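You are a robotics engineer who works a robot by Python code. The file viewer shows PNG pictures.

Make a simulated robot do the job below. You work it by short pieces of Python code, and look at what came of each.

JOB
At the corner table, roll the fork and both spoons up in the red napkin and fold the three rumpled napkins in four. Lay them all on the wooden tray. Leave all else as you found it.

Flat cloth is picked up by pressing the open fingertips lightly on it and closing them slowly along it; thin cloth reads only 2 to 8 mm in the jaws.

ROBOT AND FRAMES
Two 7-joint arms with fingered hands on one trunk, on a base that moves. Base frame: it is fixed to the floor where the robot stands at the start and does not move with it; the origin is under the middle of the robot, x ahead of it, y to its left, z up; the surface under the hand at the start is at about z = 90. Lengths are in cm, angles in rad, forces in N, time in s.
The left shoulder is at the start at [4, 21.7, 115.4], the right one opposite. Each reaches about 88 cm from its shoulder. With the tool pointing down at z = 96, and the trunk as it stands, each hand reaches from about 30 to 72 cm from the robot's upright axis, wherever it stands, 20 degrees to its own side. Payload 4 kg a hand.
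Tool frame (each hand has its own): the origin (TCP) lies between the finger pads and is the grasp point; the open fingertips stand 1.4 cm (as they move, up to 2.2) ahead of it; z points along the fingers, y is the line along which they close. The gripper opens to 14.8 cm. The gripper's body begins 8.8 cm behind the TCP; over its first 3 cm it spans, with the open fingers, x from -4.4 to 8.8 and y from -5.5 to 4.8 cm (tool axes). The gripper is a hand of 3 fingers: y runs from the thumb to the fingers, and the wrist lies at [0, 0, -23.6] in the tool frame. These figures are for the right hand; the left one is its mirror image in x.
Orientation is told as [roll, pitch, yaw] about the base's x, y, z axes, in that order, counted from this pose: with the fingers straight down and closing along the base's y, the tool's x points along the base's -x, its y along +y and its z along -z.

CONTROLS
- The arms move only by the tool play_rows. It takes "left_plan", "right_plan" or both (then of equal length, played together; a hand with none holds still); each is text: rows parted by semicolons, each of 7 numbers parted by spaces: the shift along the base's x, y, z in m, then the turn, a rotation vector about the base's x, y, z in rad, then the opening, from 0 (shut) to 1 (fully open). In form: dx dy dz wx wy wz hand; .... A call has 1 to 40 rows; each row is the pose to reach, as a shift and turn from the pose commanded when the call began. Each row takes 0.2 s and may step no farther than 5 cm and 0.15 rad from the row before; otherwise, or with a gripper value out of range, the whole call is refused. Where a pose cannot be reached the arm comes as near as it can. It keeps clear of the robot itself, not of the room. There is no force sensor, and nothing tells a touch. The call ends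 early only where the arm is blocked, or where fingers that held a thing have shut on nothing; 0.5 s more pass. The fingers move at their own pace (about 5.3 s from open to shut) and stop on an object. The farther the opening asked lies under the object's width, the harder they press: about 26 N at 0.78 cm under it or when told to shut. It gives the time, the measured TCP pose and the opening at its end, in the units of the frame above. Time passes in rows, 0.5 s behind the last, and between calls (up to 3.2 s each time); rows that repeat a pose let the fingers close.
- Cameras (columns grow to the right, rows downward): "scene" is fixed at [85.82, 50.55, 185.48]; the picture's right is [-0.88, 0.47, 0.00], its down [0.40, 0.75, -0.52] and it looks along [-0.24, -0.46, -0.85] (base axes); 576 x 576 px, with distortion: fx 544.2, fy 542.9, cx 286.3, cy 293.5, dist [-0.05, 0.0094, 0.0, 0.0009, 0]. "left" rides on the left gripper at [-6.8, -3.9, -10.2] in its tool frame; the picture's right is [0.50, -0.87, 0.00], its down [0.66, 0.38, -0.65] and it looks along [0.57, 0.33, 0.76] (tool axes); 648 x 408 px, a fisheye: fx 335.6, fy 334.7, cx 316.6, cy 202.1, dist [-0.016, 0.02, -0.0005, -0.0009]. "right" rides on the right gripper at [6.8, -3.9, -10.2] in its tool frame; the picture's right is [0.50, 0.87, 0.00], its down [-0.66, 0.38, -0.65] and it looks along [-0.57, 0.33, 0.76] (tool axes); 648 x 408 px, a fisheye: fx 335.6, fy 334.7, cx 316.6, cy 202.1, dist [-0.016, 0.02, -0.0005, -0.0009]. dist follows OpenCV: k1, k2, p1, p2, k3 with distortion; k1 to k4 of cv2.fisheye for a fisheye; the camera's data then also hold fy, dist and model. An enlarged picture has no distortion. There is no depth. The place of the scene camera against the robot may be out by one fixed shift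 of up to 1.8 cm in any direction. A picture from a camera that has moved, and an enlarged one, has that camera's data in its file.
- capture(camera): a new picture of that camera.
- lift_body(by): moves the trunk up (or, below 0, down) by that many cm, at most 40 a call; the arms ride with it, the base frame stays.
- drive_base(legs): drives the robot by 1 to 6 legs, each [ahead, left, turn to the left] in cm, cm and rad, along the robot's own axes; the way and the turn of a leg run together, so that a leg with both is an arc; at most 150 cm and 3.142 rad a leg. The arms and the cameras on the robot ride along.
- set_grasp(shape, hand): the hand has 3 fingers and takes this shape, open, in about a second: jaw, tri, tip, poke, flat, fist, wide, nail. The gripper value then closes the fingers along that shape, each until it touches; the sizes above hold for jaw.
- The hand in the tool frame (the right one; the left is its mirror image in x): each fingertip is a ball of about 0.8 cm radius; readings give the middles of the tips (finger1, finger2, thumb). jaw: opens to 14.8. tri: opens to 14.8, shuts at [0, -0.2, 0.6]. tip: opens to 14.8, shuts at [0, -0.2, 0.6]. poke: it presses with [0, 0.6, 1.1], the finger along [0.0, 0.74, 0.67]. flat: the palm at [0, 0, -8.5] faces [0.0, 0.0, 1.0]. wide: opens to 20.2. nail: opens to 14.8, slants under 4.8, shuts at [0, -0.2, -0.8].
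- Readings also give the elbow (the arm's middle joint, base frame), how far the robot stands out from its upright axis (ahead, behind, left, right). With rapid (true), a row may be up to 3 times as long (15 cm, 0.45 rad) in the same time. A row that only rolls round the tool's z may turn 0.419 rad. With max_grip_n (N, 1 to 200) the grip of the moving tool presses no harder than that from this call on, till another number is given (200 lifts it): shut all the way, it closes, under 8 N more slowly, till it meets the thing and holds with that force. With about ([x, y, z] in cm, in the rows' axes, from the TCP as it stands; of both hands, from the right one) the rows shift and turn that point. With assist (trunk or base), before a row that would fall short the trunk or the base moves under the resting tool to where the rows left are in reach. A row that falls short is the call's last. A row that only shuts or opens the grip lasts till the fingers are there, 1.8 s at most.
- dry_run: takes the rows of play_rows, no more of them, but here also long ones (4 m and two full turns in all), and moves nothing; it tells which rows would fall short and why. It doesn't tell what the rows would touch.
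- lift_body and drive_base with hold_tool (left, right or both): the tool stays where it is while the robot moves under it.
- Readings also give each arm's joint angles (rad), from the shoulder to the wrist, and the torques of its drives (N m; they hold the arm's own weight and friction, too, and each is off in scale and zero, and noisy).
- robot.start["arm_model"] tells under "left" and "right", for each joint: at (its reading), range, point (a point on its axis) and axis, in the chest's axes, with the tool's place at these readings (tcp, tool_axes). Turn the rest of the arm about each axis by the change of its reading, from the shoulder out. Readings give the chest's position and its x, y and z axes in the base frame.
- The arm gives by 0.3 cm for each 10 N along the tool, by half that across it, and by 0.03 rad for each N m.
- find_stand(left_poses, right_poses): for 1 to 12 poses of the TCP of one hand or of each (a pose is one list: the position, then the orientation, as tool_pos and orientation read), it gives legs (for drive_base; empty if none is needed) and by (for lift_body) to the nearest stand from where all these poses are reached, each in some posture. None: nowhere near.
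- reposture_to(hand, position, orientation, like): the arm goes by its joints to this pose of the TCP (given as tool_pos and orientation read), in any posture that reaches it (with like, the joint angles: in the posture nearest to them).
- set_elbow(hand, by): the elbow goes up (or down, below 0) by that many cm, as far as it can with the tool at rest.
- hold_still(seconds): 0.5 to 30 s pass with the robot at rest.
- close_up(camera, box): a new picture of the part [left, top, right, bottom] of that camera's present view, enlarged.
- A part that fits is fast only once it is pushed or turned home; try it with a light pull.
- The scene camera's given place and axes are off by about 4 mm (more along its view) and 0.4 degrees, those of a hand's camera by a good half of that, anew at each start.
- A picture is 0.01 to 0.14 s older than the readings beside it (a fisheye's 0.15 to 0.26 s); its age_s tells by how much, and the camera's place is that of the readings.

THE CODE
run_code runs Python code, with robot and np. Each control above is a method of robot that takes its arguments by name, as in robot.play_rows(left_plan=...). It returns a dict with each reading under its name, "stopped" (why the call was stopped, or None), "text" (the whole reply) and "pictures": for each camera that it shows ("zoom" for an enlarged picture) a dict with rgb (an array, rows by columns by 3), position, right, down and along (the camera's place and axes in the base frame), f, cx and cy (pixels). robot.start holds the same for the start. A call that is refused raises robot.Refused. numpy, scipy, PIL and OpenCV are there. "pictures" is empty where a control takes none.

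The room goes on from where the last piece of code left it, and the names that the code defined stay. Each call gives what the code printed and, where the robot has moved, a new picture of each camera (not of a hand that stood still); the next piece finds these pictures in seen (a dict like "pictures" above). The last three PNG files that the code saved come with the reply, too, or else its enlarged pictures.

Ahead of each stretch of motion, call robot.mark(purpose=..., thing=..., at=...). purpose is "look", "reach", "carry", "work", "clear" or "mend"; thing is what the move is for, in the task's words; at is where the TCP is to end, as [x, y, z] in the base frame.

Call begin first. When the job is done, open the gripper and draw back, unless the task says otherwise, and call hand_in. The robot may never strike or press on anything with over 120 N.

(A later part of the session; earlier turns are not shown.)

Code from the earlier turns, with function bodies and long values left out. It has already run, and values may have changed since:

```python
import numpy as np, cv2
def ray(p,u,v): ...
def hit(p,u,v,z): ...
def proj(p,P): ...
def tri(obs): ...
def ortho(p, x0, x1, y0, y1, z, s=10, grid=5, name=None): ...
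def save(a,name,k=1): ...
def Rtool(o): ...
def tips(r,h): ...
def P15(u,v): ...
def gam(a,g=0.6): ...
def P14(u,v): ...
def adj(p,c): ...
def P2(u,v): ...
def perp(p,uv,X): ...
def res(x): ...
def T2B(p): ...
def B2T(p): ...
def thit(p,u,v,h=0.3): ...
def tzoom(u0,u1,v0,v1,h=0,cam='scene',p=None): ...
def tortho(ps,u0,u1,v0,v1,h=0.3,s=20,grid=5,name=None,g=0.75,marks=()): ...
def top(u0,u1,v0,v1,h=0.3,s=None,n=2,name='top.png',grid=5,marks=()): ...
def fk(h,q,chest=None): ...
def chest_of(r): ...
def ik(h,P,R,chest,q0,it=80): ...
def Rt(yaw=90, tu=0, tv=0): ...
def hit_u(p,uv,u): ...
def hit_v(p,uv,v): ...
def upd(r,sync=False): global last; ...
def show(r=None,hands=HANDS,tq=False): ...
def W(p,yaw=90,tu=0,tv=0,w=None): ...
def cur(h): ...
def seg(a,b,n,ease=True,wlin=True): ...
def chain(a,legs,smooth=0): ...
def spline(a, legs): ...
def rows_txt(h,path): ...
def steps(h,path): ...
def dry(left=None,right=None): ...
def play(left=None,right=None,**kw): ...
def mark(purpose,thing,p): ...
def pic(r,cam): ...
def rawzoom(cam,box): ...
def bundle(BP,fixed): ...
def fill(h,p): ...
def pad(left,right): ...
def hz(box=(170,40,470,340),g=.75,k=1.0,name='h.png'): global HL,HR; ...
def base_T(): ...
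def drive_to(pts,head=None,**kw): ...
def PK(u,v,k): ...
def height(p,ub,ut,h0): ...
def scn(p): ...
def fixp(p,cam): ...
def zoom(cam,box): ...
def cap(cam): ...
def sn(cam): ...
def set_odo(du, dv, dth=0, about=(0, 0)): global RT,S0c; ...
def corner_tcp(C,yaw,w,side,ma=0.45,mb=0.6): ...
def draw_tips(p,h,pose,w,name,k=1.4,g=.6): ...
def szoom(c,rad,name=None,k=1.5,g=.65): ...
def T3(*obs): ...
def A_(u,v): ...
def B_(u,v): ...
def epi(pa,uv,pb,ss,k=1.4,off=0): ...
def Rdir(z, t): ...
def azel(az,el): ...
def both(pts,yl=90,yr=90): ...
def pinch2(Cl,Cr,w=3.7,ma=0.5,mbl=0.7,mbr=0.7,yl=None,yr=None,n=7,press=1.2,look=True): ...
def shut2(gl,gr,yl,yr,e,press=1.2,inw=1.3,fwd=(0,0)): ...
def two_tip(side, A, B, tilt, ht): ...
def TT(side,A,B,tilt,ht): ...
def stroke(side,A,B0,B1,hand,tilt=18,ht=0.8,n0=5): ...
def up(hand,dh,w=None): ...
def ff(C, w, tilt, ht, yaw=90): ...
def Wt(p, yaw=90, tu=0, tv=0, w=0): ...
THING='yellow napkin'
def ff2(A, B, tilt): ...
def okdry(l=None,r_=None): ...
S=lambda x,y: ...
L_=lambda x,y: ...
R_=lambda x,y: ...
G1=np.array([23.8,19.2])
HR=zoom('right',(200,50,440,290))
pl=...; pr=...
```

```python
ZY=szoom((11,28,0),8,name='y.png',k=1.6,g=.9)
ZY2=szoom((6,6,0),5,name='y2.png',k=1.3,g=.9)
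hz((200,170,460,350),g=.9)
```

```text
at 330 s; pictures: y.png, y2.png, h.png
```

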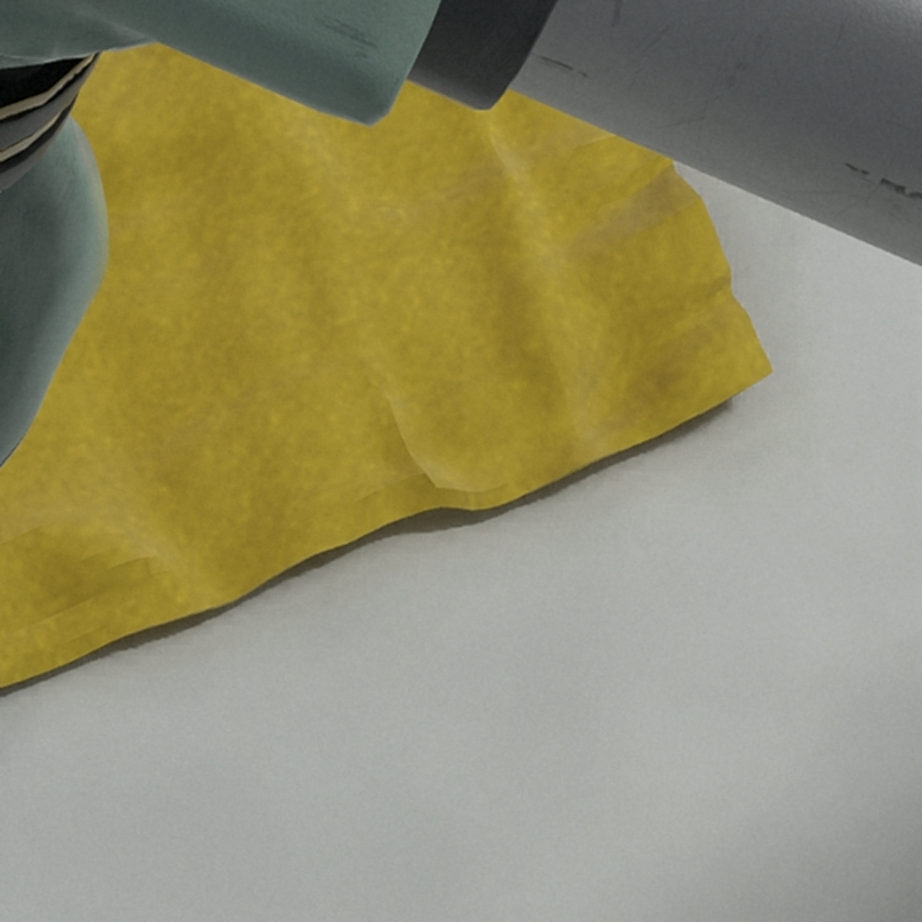

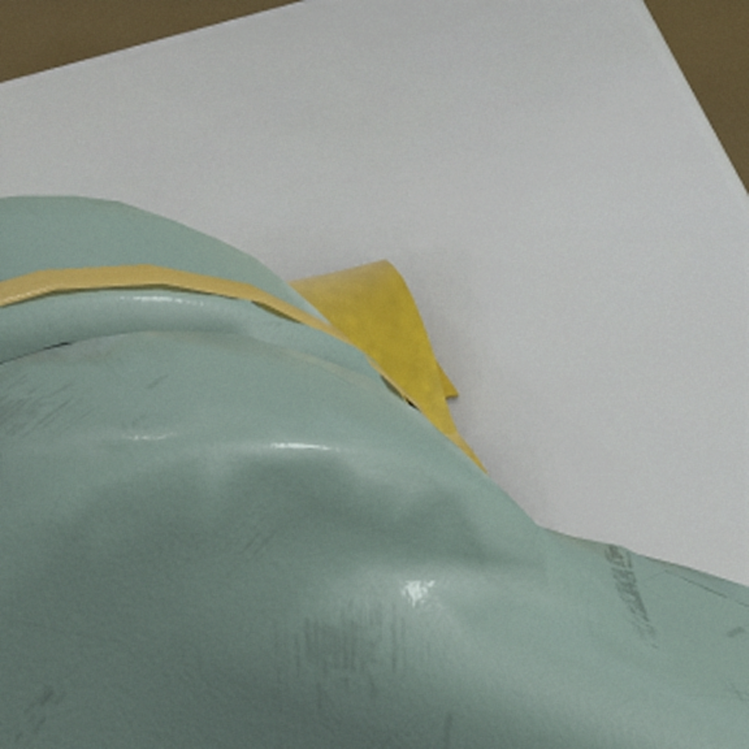

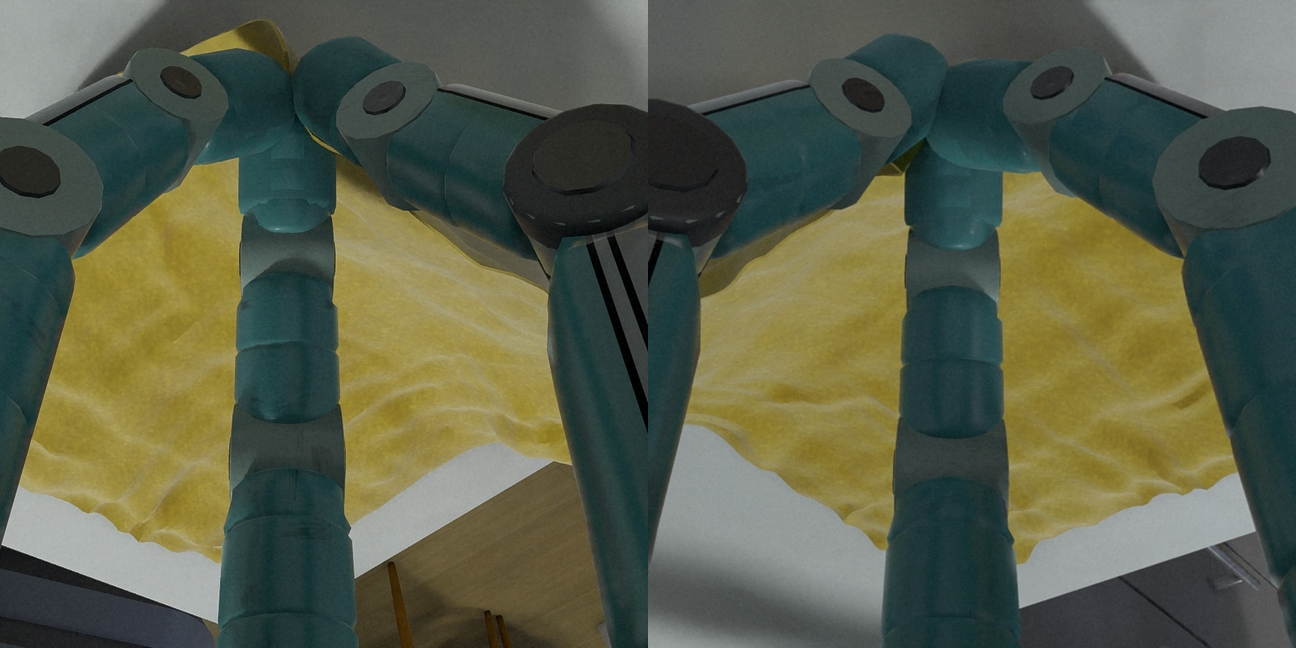

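```python
pl,pr=both([(22,17.3,11.55,11.8,12,0,0,4),(16,16.9,11.65,11.3,14,0,0,4),(10.5,16.6,11.7,8.3,16,0,0,4),(7.2,16.4,11.7,4.8,18,0,0,4)],yl=78,yr=106)
mark('work',THING,(6.2,28,2.3))
if okdry(pl,pr):
    r=play(pl,pr); show()
    top(-1,25,-1,35,0.5,n=3,name='top.png',grid=2); hz((120,20,520,400),g=.8)
```

```text
left 16 rows, max step 1.67 cm 0.009 rad
right 16 rows, max step 1.67 cm 0.009 rad
every row is in reach
left fingertips at the last pose, as now bent (base frame): [[42.9, 22.0, 94.1], [42.8, 20.9, 93.9], [44.0, 21.0, 94.5]]
right fingertips at the last pose, as now bent (base frame): [[39.1, -2.0, 94.6], [38.8, -1.0, 94.0], [40.2, -1.6, 94.5]]
t 333.8 stopped: None base [1.32, 2.46, 0.003] chest z 115.27
  left tcp [ 7.13 28.18  4.77] err [-0.07  0.08 -0.03] rot 0.002 w 0.0 tips [[6.99, 28.75, 3.95], [6.94, 27.66, 3.76], [8.29, 28.02, 4.43]]
     q [1.55, 0.86, -1.45, 2.4, -2.45, 1.94, 0.53] elb [-9. 55. 25.] 
  right tcp [7.11 4.79 4.85] err [-0.09  0.09  0.05] rot 0.002 w 0.0 tips [[7.04, 4.53, 4.49], [6.61, 5.33, 3.95], [8.01, 5.04, 4.4]]
     q [1.75, 0.3, -1.66, 2.33, -2.38, 1.96, 1.27] elb [ 13. -20.  31.]
at 334 s; pictures: scene, right, left, top.png, h.png
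```

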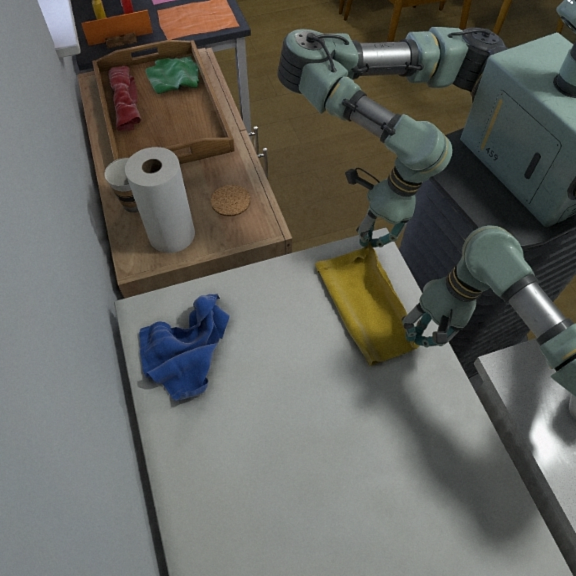

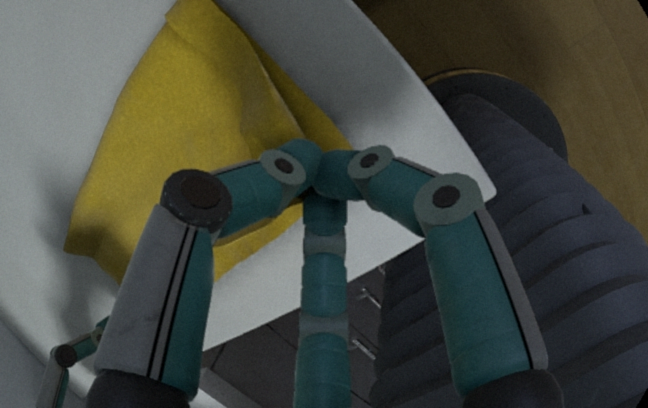

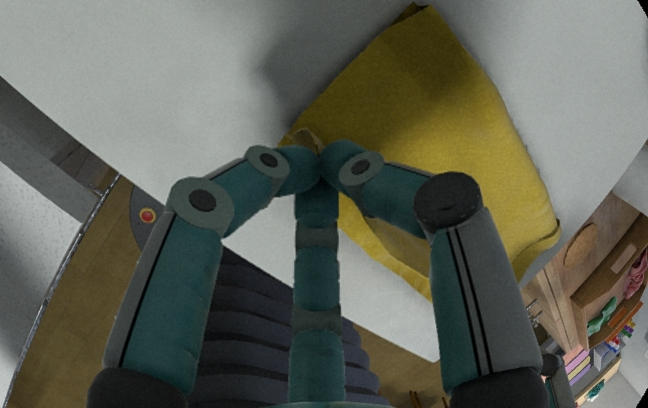

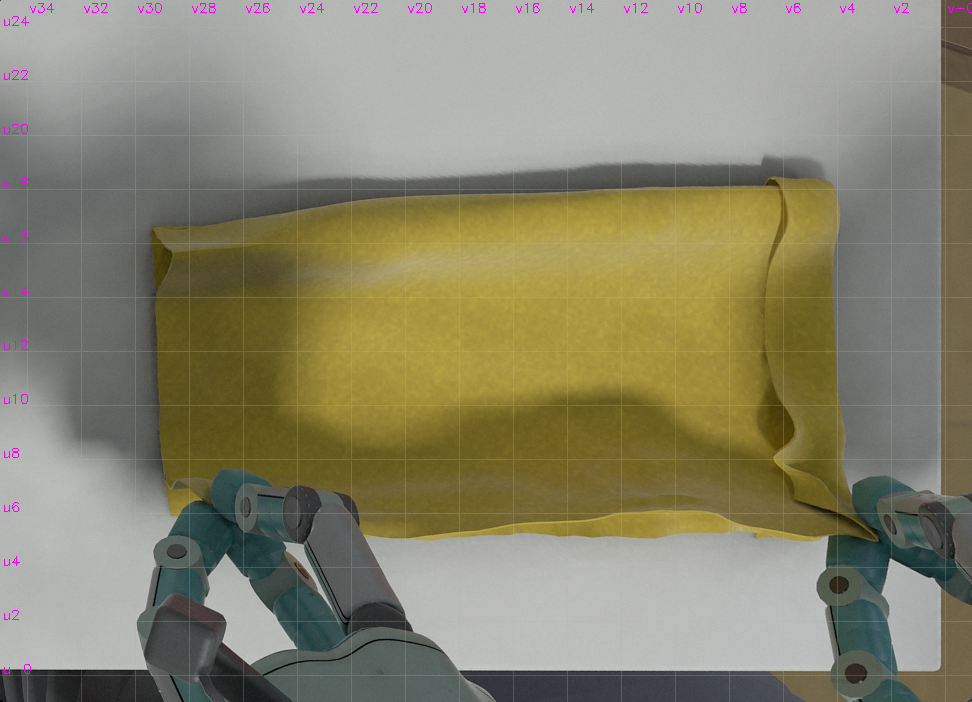

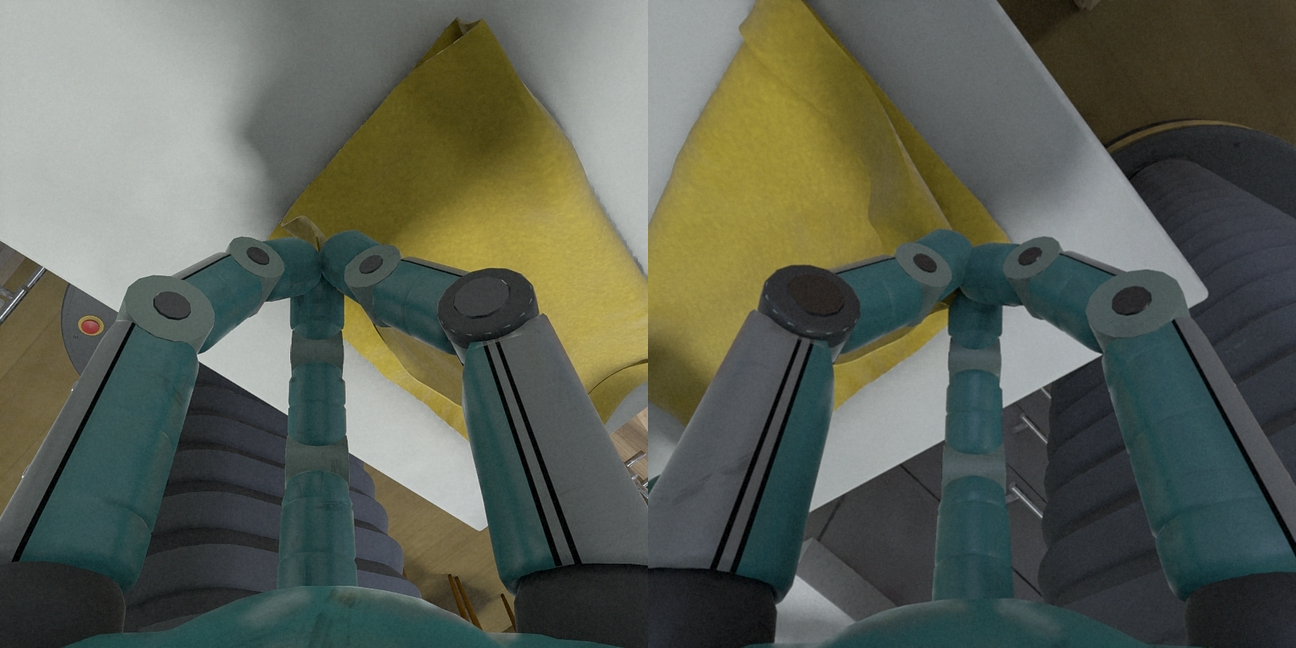

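```python
pl,pr=both([(11,16.4,11.6,9,15,0,0,3),(14.5,16,11.55,15,12,0,0,3),(13,14.8,11.5,24,10,0,0,4),(6,12.5,11.5,31,8,0,0,5),(-2.8,10.8,11.5,29.5,8,0,0,6)],yl=80,yr=92)
pl2=spline(pl[-1],[(W((-3.5,22.3,15),80,8,0,0),6)]); pr2=spline(pr[-1],[(W((-3.5,-0.7,15),92,8,0,0),6)])
mark('mend',THING,(-2.8,22.3,29.5))
if okdry(pl+pl2,pr+pr2):
    r=play(pl,pr); show()
    ZY=szoom((-2,10,17),20,name='y.png',k=1.6,g=.75); hz((100,0,540,408),g=.75)
```

```text
left 27 rows, max step 2.50 cm 0.021 rad
right 27 rows, max step 2.50 cm 0.083 rad
every row is in reach
left fingertips at the last pose, as now bent (base frame): [[31.3, 18.0, 104.3], [31.1, 16.9, 104.1], [32.5, 17.1, 104.5]]
right fingertips at the last pose, as now bent (base frame): [[27.6, -5.5, 104.8], [27.4, -4.5, 104.3], [28.7, -5.4, 104.5]]
t 338.6 stopped: None base [1.32, 2.46, 0.003] chest z 115.24
  left tcp [-2.86 22.38 29.51] err [-0.06  0.08  0.01] rot 0.004 w 0.0 tips [[-3.16, 22.94, 28.72], [-3.2, 21.85, 28.55], [-1.77, 22.26, 28.98]]
     q [2.11, 0.61, -1.12, 2.15, -1.82, 2.43, 0.47] elb [-7. 48. 42.] 
  right tcp [-2.81 -0.67 29.53] err [-0.01  0.03  0.03] rot 0.004 w 0.0 tips [[-3.0, -0.89, 29.18], [-3.31, 0.03, 28.75], [-1.96, -0.6, 28.93]]
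     q [2.18, 0.41, -1.14, 2.15, -1.67, 2.27, 1.22] elb [  6. -25.  46.]
at 341 s; pictures: scene, right, left, y.png, h.png
```

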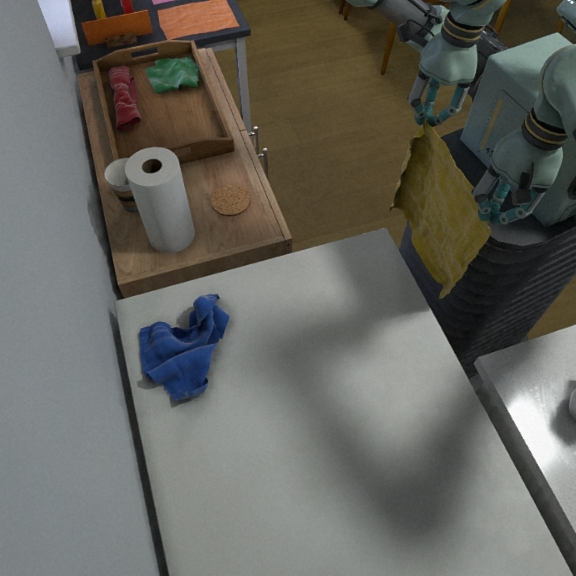

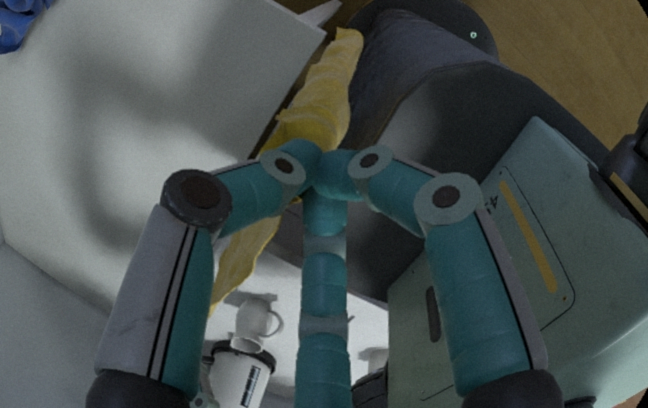

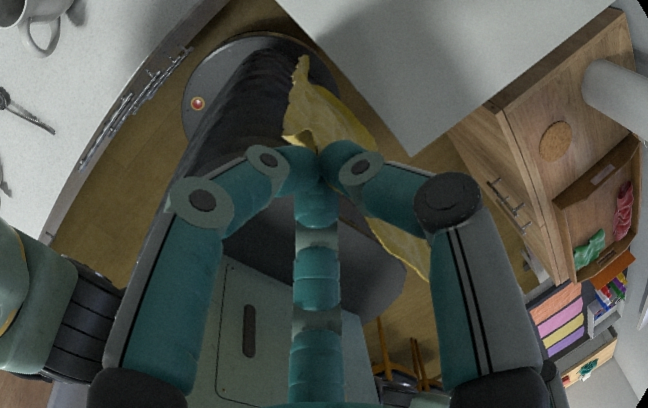

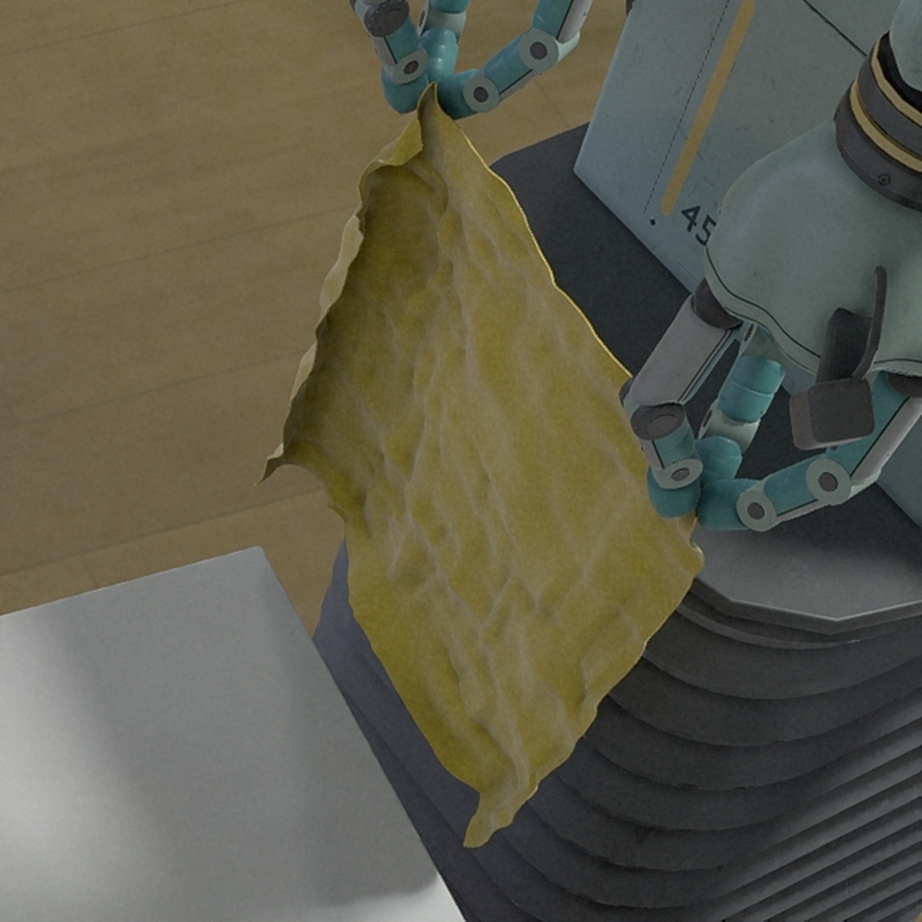

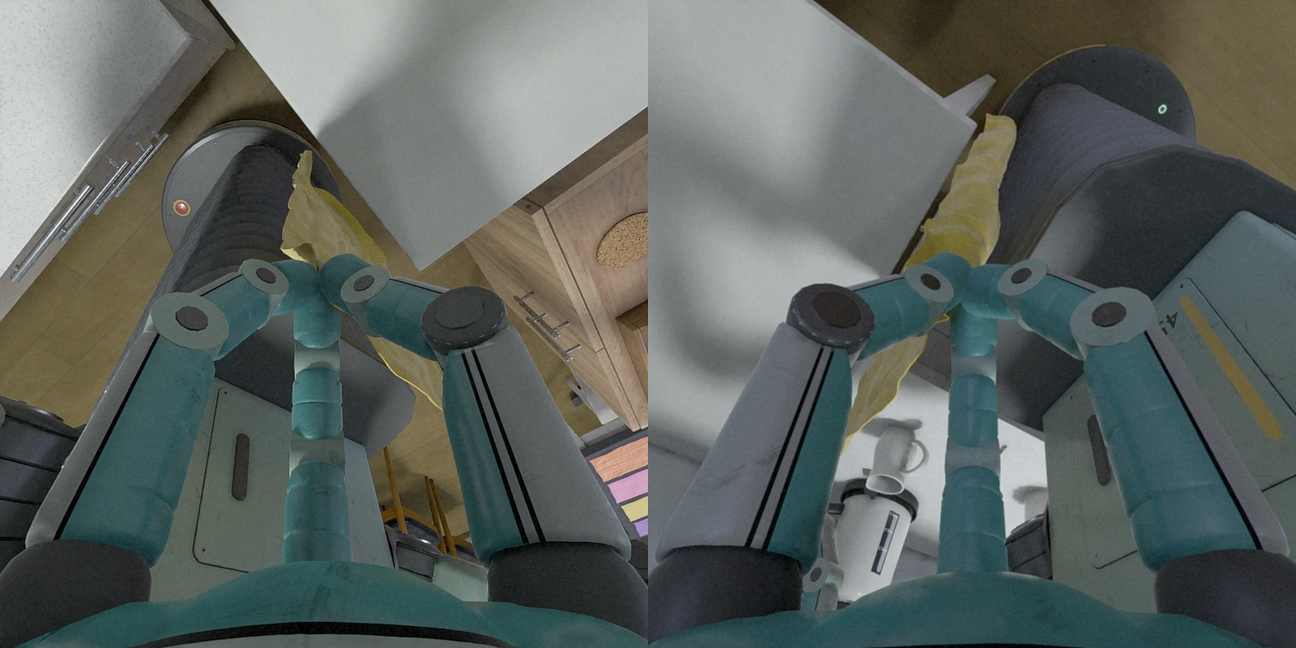

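```python
print(T3((ZY,*PK(262,482,1.6)),(HR,985-648,114)))
epi(ZY,PK(262,482,1.6),HR,np.arange(112,126,2.),k=1,off=648)
for px in [(300,400),(325,310),(358,215),(385,165)]:
    print(px,np.round(hit_u(ZY,PK(*px,1.6),-0.5),1),np.round(hit_u(ZY,PK(*px,1.6),-2),1))
```

```text
(array([-0.37, -2.21,  2.74]), array([0.19, 0.19]))
    [2.9 2.9 9.7] [913. 162.]
    [2.1 1.8 8.2] [930. 151.]
    [1.4 0.7 6.7] [947. 142.]
    [ 0.6 -0.4  5.2] [963. 132.]
    [-0.1 -1.5  3.7] [978. 123.]
    [-0.8 -2.5  2.1] [993. 115.]
    [-1.6 -3.6  0.6] [1006.  107.]
(300, 400) [-0.5 -0.6 10.7] [-2.  -2.7  7.9]
(325, 310) [-0.5 -0.4 17. ] [-2.  -2.5 14.4]
(358, 215) [-0.5  0.3 23.4] [-2.  -1.8 21. ]
(385, 165) [-0.5  1.2 27.1] [-2.  -0.8 24.8]
at 341 s; pictures: none, as the robot has not moved
```

```python
pl,pr=both([(-3.8,8.4,11.5,16,8,0,0,6),(-1,8.2,11.5,7.5,8,0,0,4),(5,8.4,11.5,4.0,8,0,0,4),(14,9.9,11.5,3.6,8,0,0,5),(22,11.6,11.5,4.0,9,0,0,5),(29.5,14.2,11.5,5.5,10,0,0,6)],yl=80,yr=100)
mark('work',THING,(29.5,25.7,5.5))
if okdry(pl,pr):
    r=play(pl,pr); show()
    top(-3,35,-7,33,0.3,n=3,name='top.png',grid=2); hz((100,0,540,408),g=.75)
```

```text
left 30 rows, max step 2.49 cm 0.003 rad
right 30 rows, max step 2.49 cm 0.023 rad
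left hand would fall short: row 8, 9 (row 8: joint 4 at its end (1 is at the shoulder); short by 2.5 cm and 0.0 rad; another posture of the arm reaches the last pose; with assist the robot looks for a place from which the rows are in reach)
right hand would fall short: row 6, 7, 8, 9, 10, 11, 12 (row 6: joint 4 at its end (1 is at the shoulder); short by 1.3 cm and 0.017 rad; another posture of the arm reaches the last pose; with assist the robot looks for a place from which the rows are in reach)
left fingertips at the last pose, as now bent (base frame): [[64.4, 16.1, 94.8], [64.3, 15.0, 94.6], [65.6, 15.2, 95.1]]
right fingertips at the last pose, as now bent (base frame): [[60.8, -7.5, 95.3], [60.5, -6.5, 94.8], [61.8, -7.2, 95.1]]
at 341 s; pictures: scene
```

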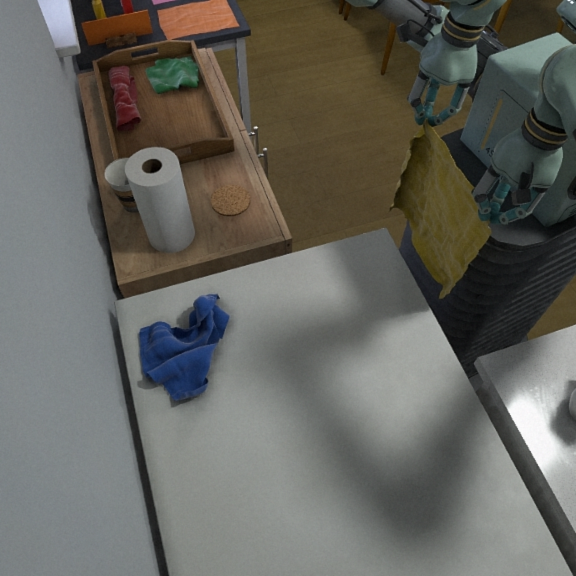

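```python
pl,pr=both([(-3.2,8.4,11.5,16,-2,0,0,6),(-0.5,8.2,11.5,7.5,-4,0,0,4),(5,8.4,11.5,4.0,0,0,0,4),(14,9.9,11.5,3.6,5,0,0,5),(22,11.6,11.5,4.0,8,0,0,5),(29.5,14.2,11.5,5.5,10,0,0,6)],yl=80,yr=100)
if okdry(pl,pr):
    r=play(pl,pr); show()
    top(-3,35,-7,33,0.3,n=3,name='top.png',grid=2); hz((100,0,540,408),g=.75)
```

```text
left 30 rows, max step 2.48 cm 0.029 rad
right 30 rows, max step 2.48 cm 0.037 rad
every row is in reach
left fingertips at the last pose, as now bent (base frame): [[64.4, 16.1, 94.8], [64.3, 15.0, 94.6], [65.6, 15.2, 95.1]]
right fingertips at the last pose, as now bent (base frame): [[60.8, -7.5, 95.3], [60.5, -6.5, 94.8], [61.8, -7.2, 95.1]]
t 347.1 stopped: None base [1.32, 2.46, 0.003] chest z 115.27
  left tcp [29.44 25.69  5.46] err [-0.06 -0.01 -0.04] rot 0.005 w 0.0 tips [[29.31, 26.33, 4.73], [29.12, 25.22, 4.53], [30.55, 25.57, 4.96]]
     q [1.63, 0.4, -1.54, 1.29, -2.22, 1.81, -0.01] elb [ 2. 42. 27.] 
  right tcp [29.47  2.73  5.51] err [-0.03  0.03  0.01] rot 0.004 w 0.0 tips [[29.33, 2.48, 5.16], [28.91, 3.34, 4.7], [30.32, 2.9, 4.94]]
     q [1.7, 0.38, -1.67, 1.45, -2.16, 1.78, 0.51] elb [ 13. -23.  30.]
at 347 s; pictures: scene, right, left, top.png, h.png
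```

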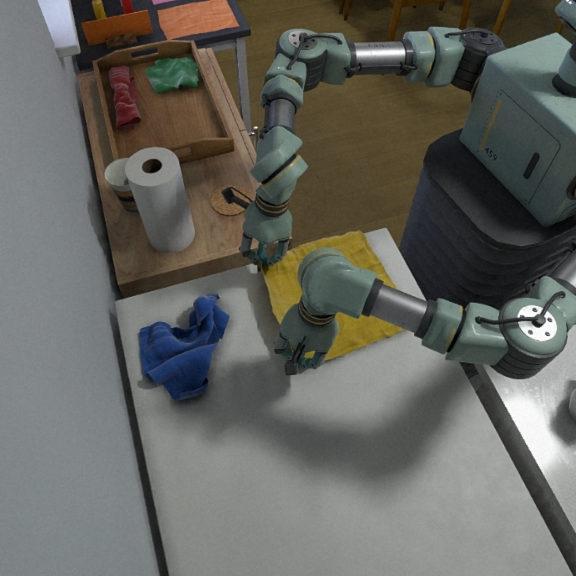

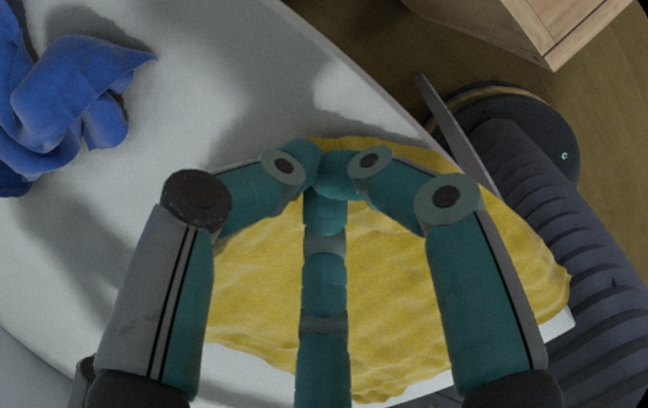

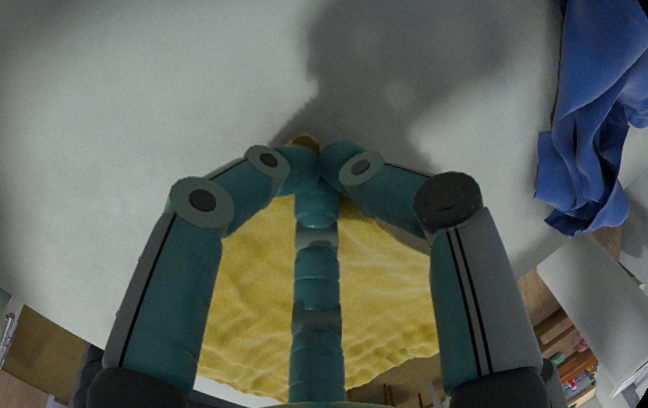

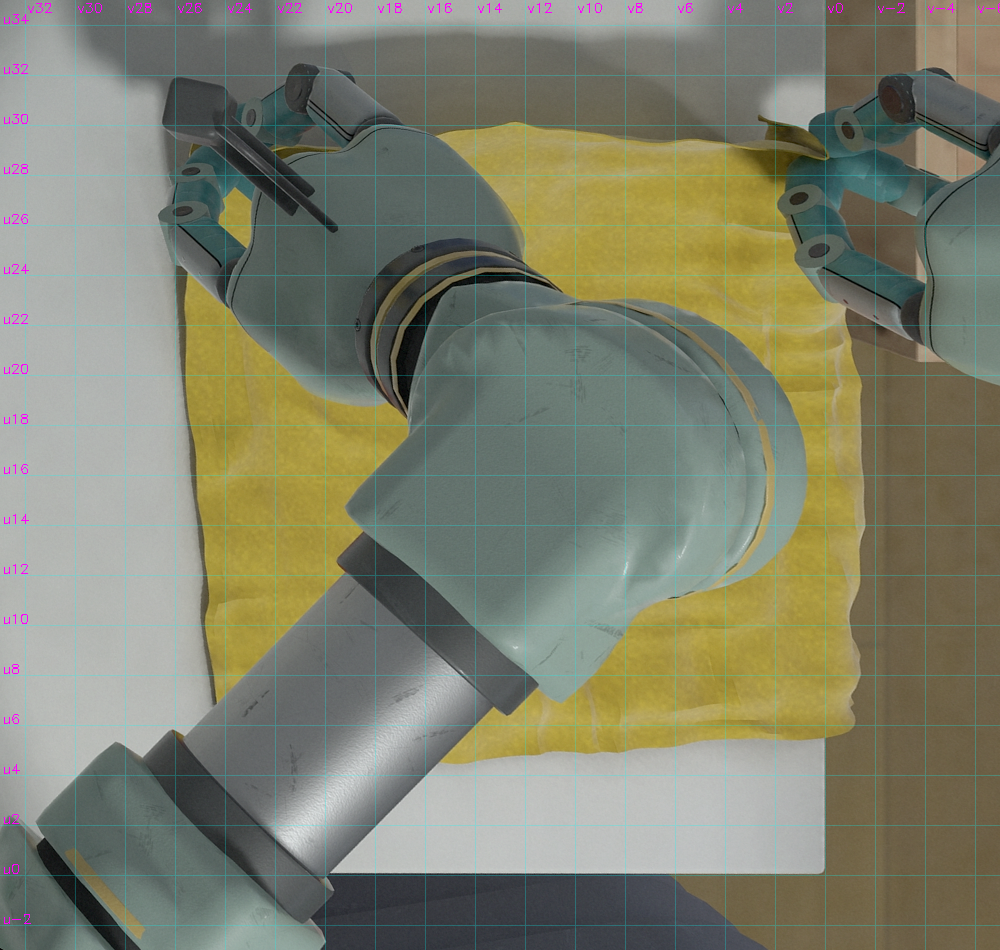

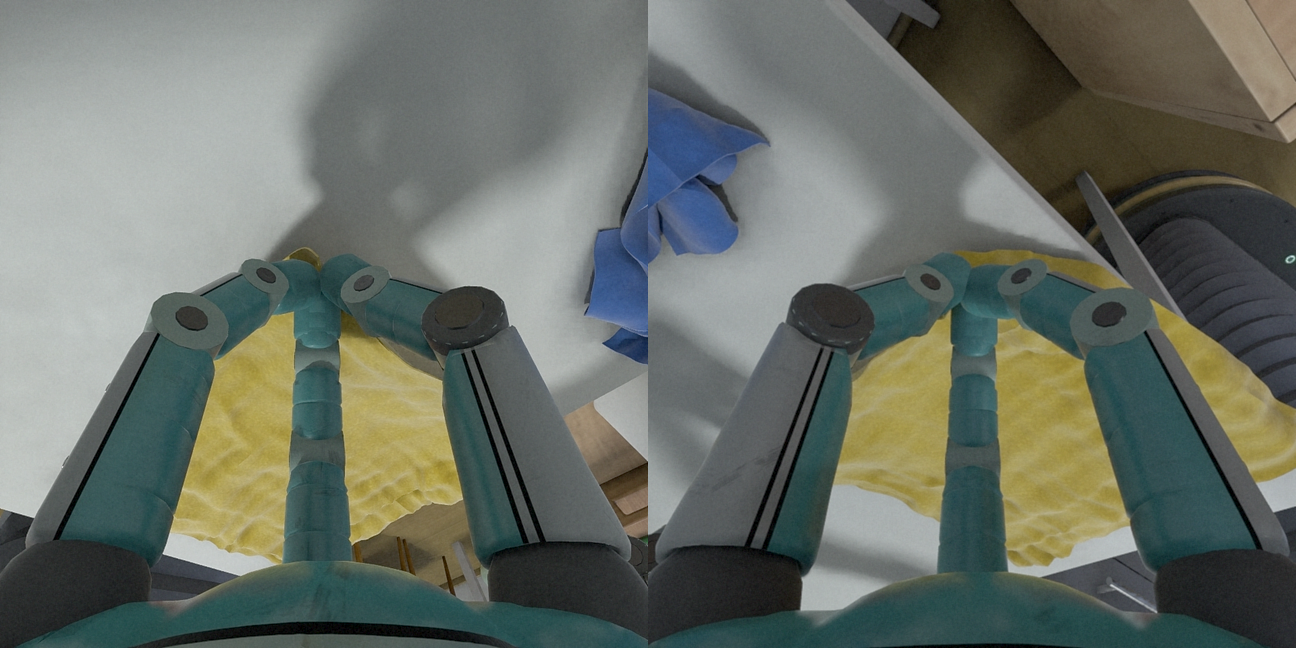

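```python
K=[((26.5,25.6,9.3),(27,2.6,9.3),11,3),((21.5,25.1,11.8),(22.6,2.1,11.8),12,3),((14.8,24.5,11.4),(16.3,1.5,11.4),13,4),((9,24.0,8.3),(10.7,1.0,8.3),14,4),((5.7,23.6,4.8),(7.5,0.6,4.8),14,4)]
pl=spline(cur('left'),[(W(a,82,tu,0,0),n) for a,b,tu,n in K]); pr=spline(cur('right'),[(W(b,102,tu,0,0),n) for a,b,tu,n in K])
mark('work',THING,(4.7,23.4,2.3))
if okdry(pl,pr):
    r=play(pl,pr); show()
    top(-1,23,-6,30,0.5,n=3,name='top.png',grid=2); hz((120,20,520,400),g=.8)
```

```text
left 18 rows, max step 2.02 cm 0.013 rad
right 18 rows, max step 1.84 cm 0.013 rad
every row is in reach
left fingertips at the last pose, as now bent (base frame): [[40.7, 17.8, 94.1], [40.5, 16.8, 93.9], [41.8, 16.9, 94.4]]
right fingertips at the last pose, as now bent (base frame): [[38.8, -6.0, 94.6], [38.4, -5.1, 94.1], [39.8, -5.7, 94.4]]
t 351.1 stopped: None base [1.32, 2.46, 0.003] chest z 115.24
  left tcp [ 5.59 23.61  4.81] err [-0.11  0.01  0.01] rot 0.007 w 0.0 tips [[5.48, 24.25, 4.06], [5.39, 23.18, 3.93], [6.73, 23.53, 4.39]]
     q [1.57, 0.71, -1.46, 2.4, -2.4, 2.0, 0.71] elb [-4. 51. 26.] 
  right tcp [7.43 0.68 4.82] err [-0.07  0.08  0.02] rot 0.005 w 0.0 tips [[7.32, 0.42, 4.46], [6.91, 1.26, 3.97], [8.31, 0.88, 4.31]]
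     q [1.72, 0.44, -1.62, 2.37, -2.33, 1.96, 1.23] elb [ 12. -25.  30.]
at 351 s; pictures: scene, right, left, top.png, h.png
```

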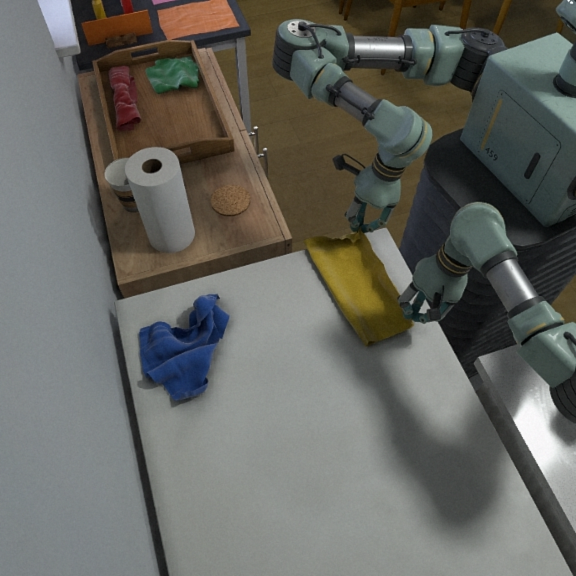

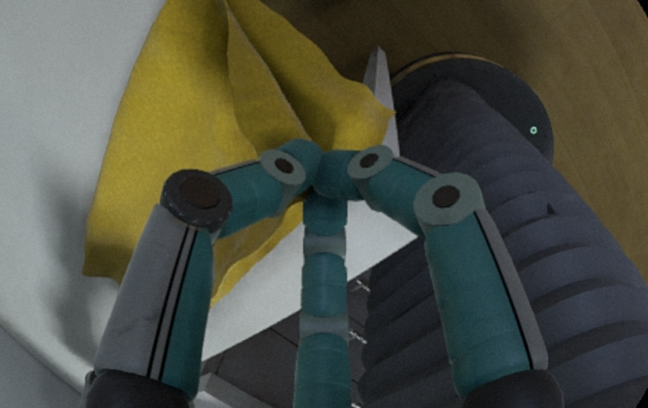

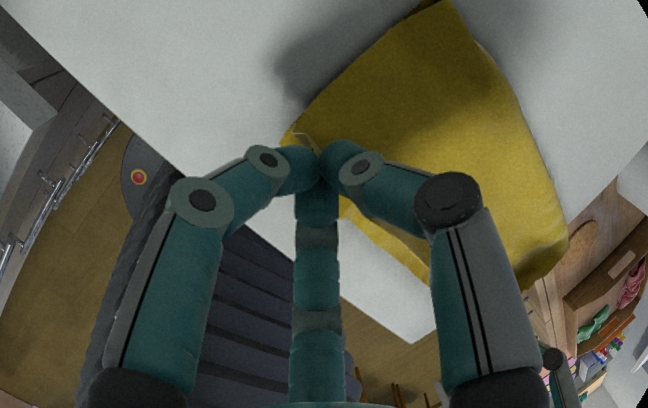

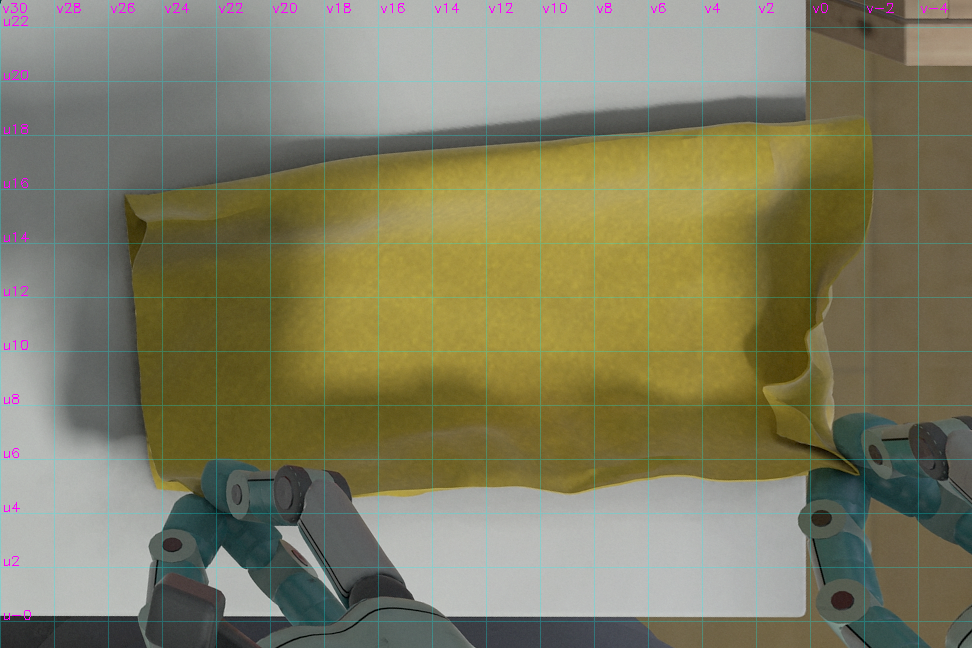

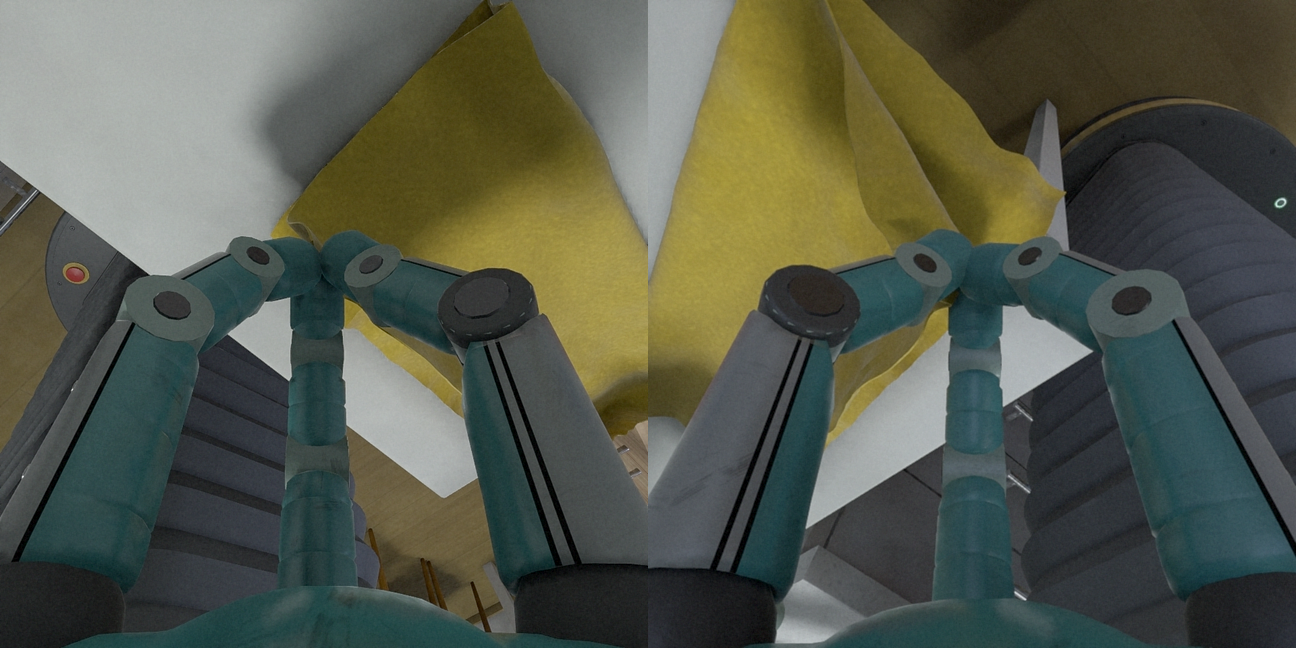

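```python
ZY=szoom((11,23,1),7.5,name='y.png',k=1.6,g=.8)
HL=zoom('left',(260,0,480,180)); save(gam(HL['rgb'],.7),'hl.png',1.4)
ZY2=szoom((11,1,1),8,name='y2.png',k=1.4,g=.8)
```

```text
at 351 s; pictures: y.png, hl.png, y2.png
```

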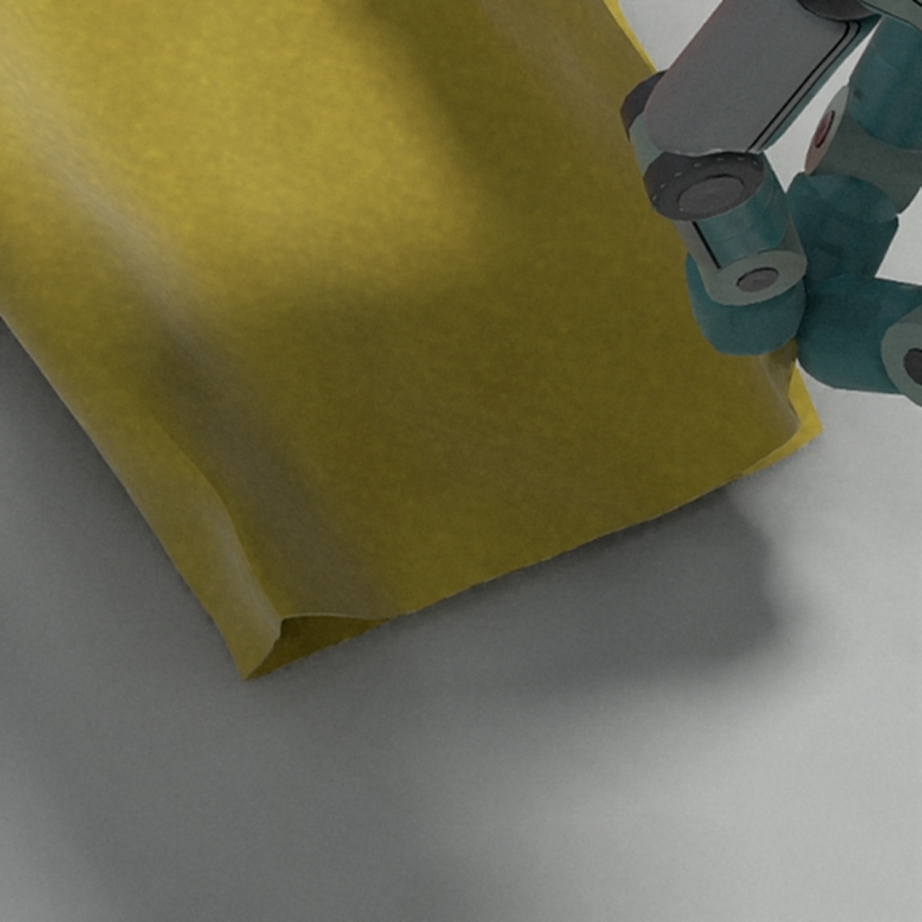

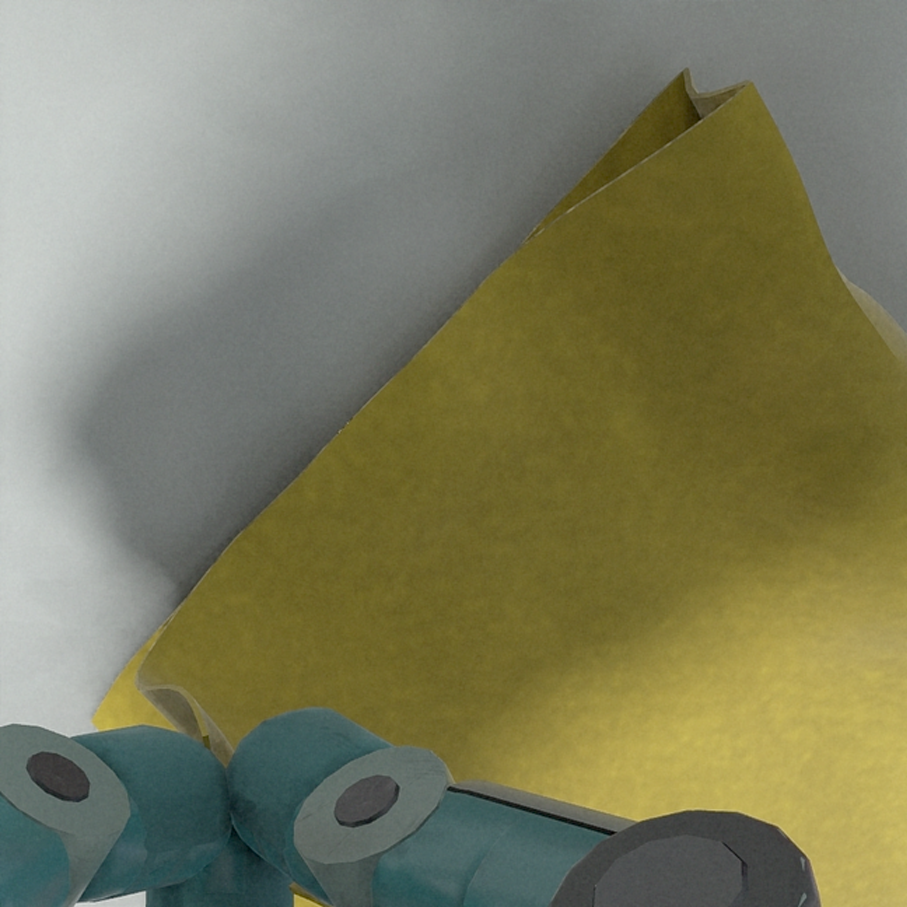

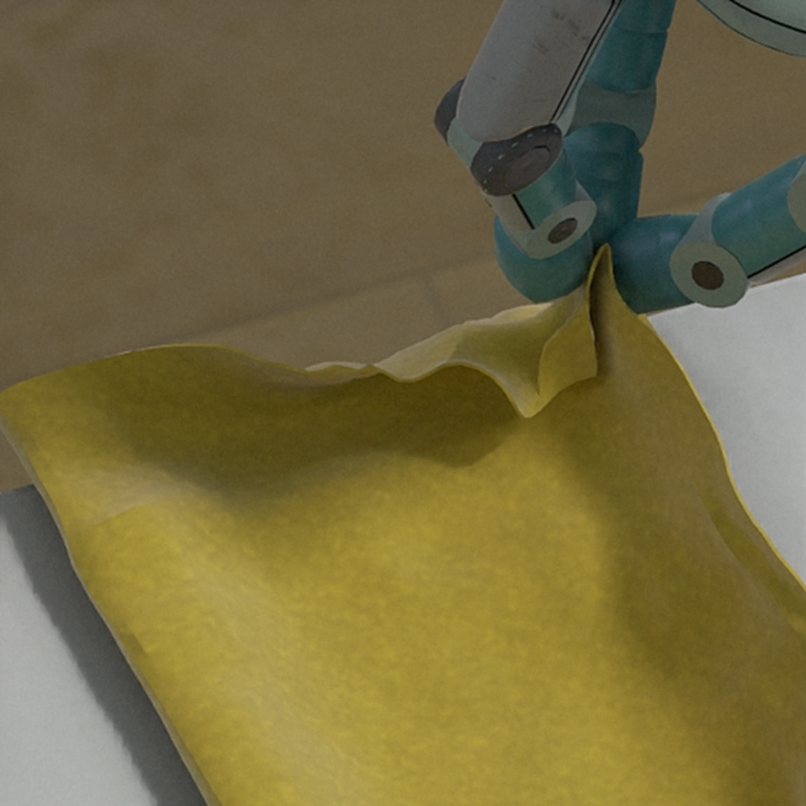

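```python
pl=seg(cur('left'),W((5.1,23.5,2.3),82,14,0,0),5); pr=seg(cur('right'),W((6.2,0.4,2.4),68,10,0,0),6); pl+=[pl[-1]]
pl2=spline(pl[-1],[(W((4.3,23.5,2.8),82,14,0,2.4),4),(W((5,25,7),88,12,0,4),4)])
pr2=spline(pr[-1],[(W((5.6,0.2,3.0),66,10,0,2.4),4),(W((7,0.5,7),80,10,0,4),4)])
if okdry(pl+pl2,pr+pr2):
    r=play(pl,pr); mark('clear',THING,(5,25,7)); r=play(pl2,pr2); show()
    top(-1,23,-6,30,0.5,n=3,name='top.png',grid=2); hz((120,0,520,380),g=.8)
    ZY2=szoom((11,1,1),8,name='y2.png',k=1.4,g=.8)
```

```text
left 14 rows, max step 1.60 cm 0.028 rad
right 14 rows, max step 1.49 cm 0.126 rad
every row is in reach
left fingertips at the last pose, as now bent (base frame): [[40.1, 19.3, 96.3], [40.1, 18.3, 96.2], [41.4, 18.5, 96.6]]
right fingertips at the last pose, as now bent (base frame): [[38.1, -6.0, 96.8], [38.2, -4.9, 96.3], [39.2, -6.0, 96.6]]
t 355.0 stopped: None base [1.32, 2.46, 0.003] chest z 115.24
  left tcp [ 4.94 25.04  6.99] err [-0.06  0.04 -0.01] rot 0.005 w 4.08 tips [[3.82, 27.4, 6.12], [3.63, 22.68, 6.21], [7.83, 24.93, 6.99]]
     q [1.6, 0.75, -1.4, 2.39, -2.31, 2.05, 0.74] elb [-6. 52. 27.] 
  right tcp [6.94 0.6  7.05] err [-0.06  0.1   0.05] rot 0.004 w 4.02 tips [[5.31, -1.4, 6.18], [6.14, 3.19, 6.24], [9.79, 0.17, 6.87]]
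     q [1.68, 0.47, -1.49, 2.33, -2.26, 2.06, 1.5] elb [ 12. -26.  29.]
at 355 s; pictures: scene, right, left, top.png, h.png, y2.png
```

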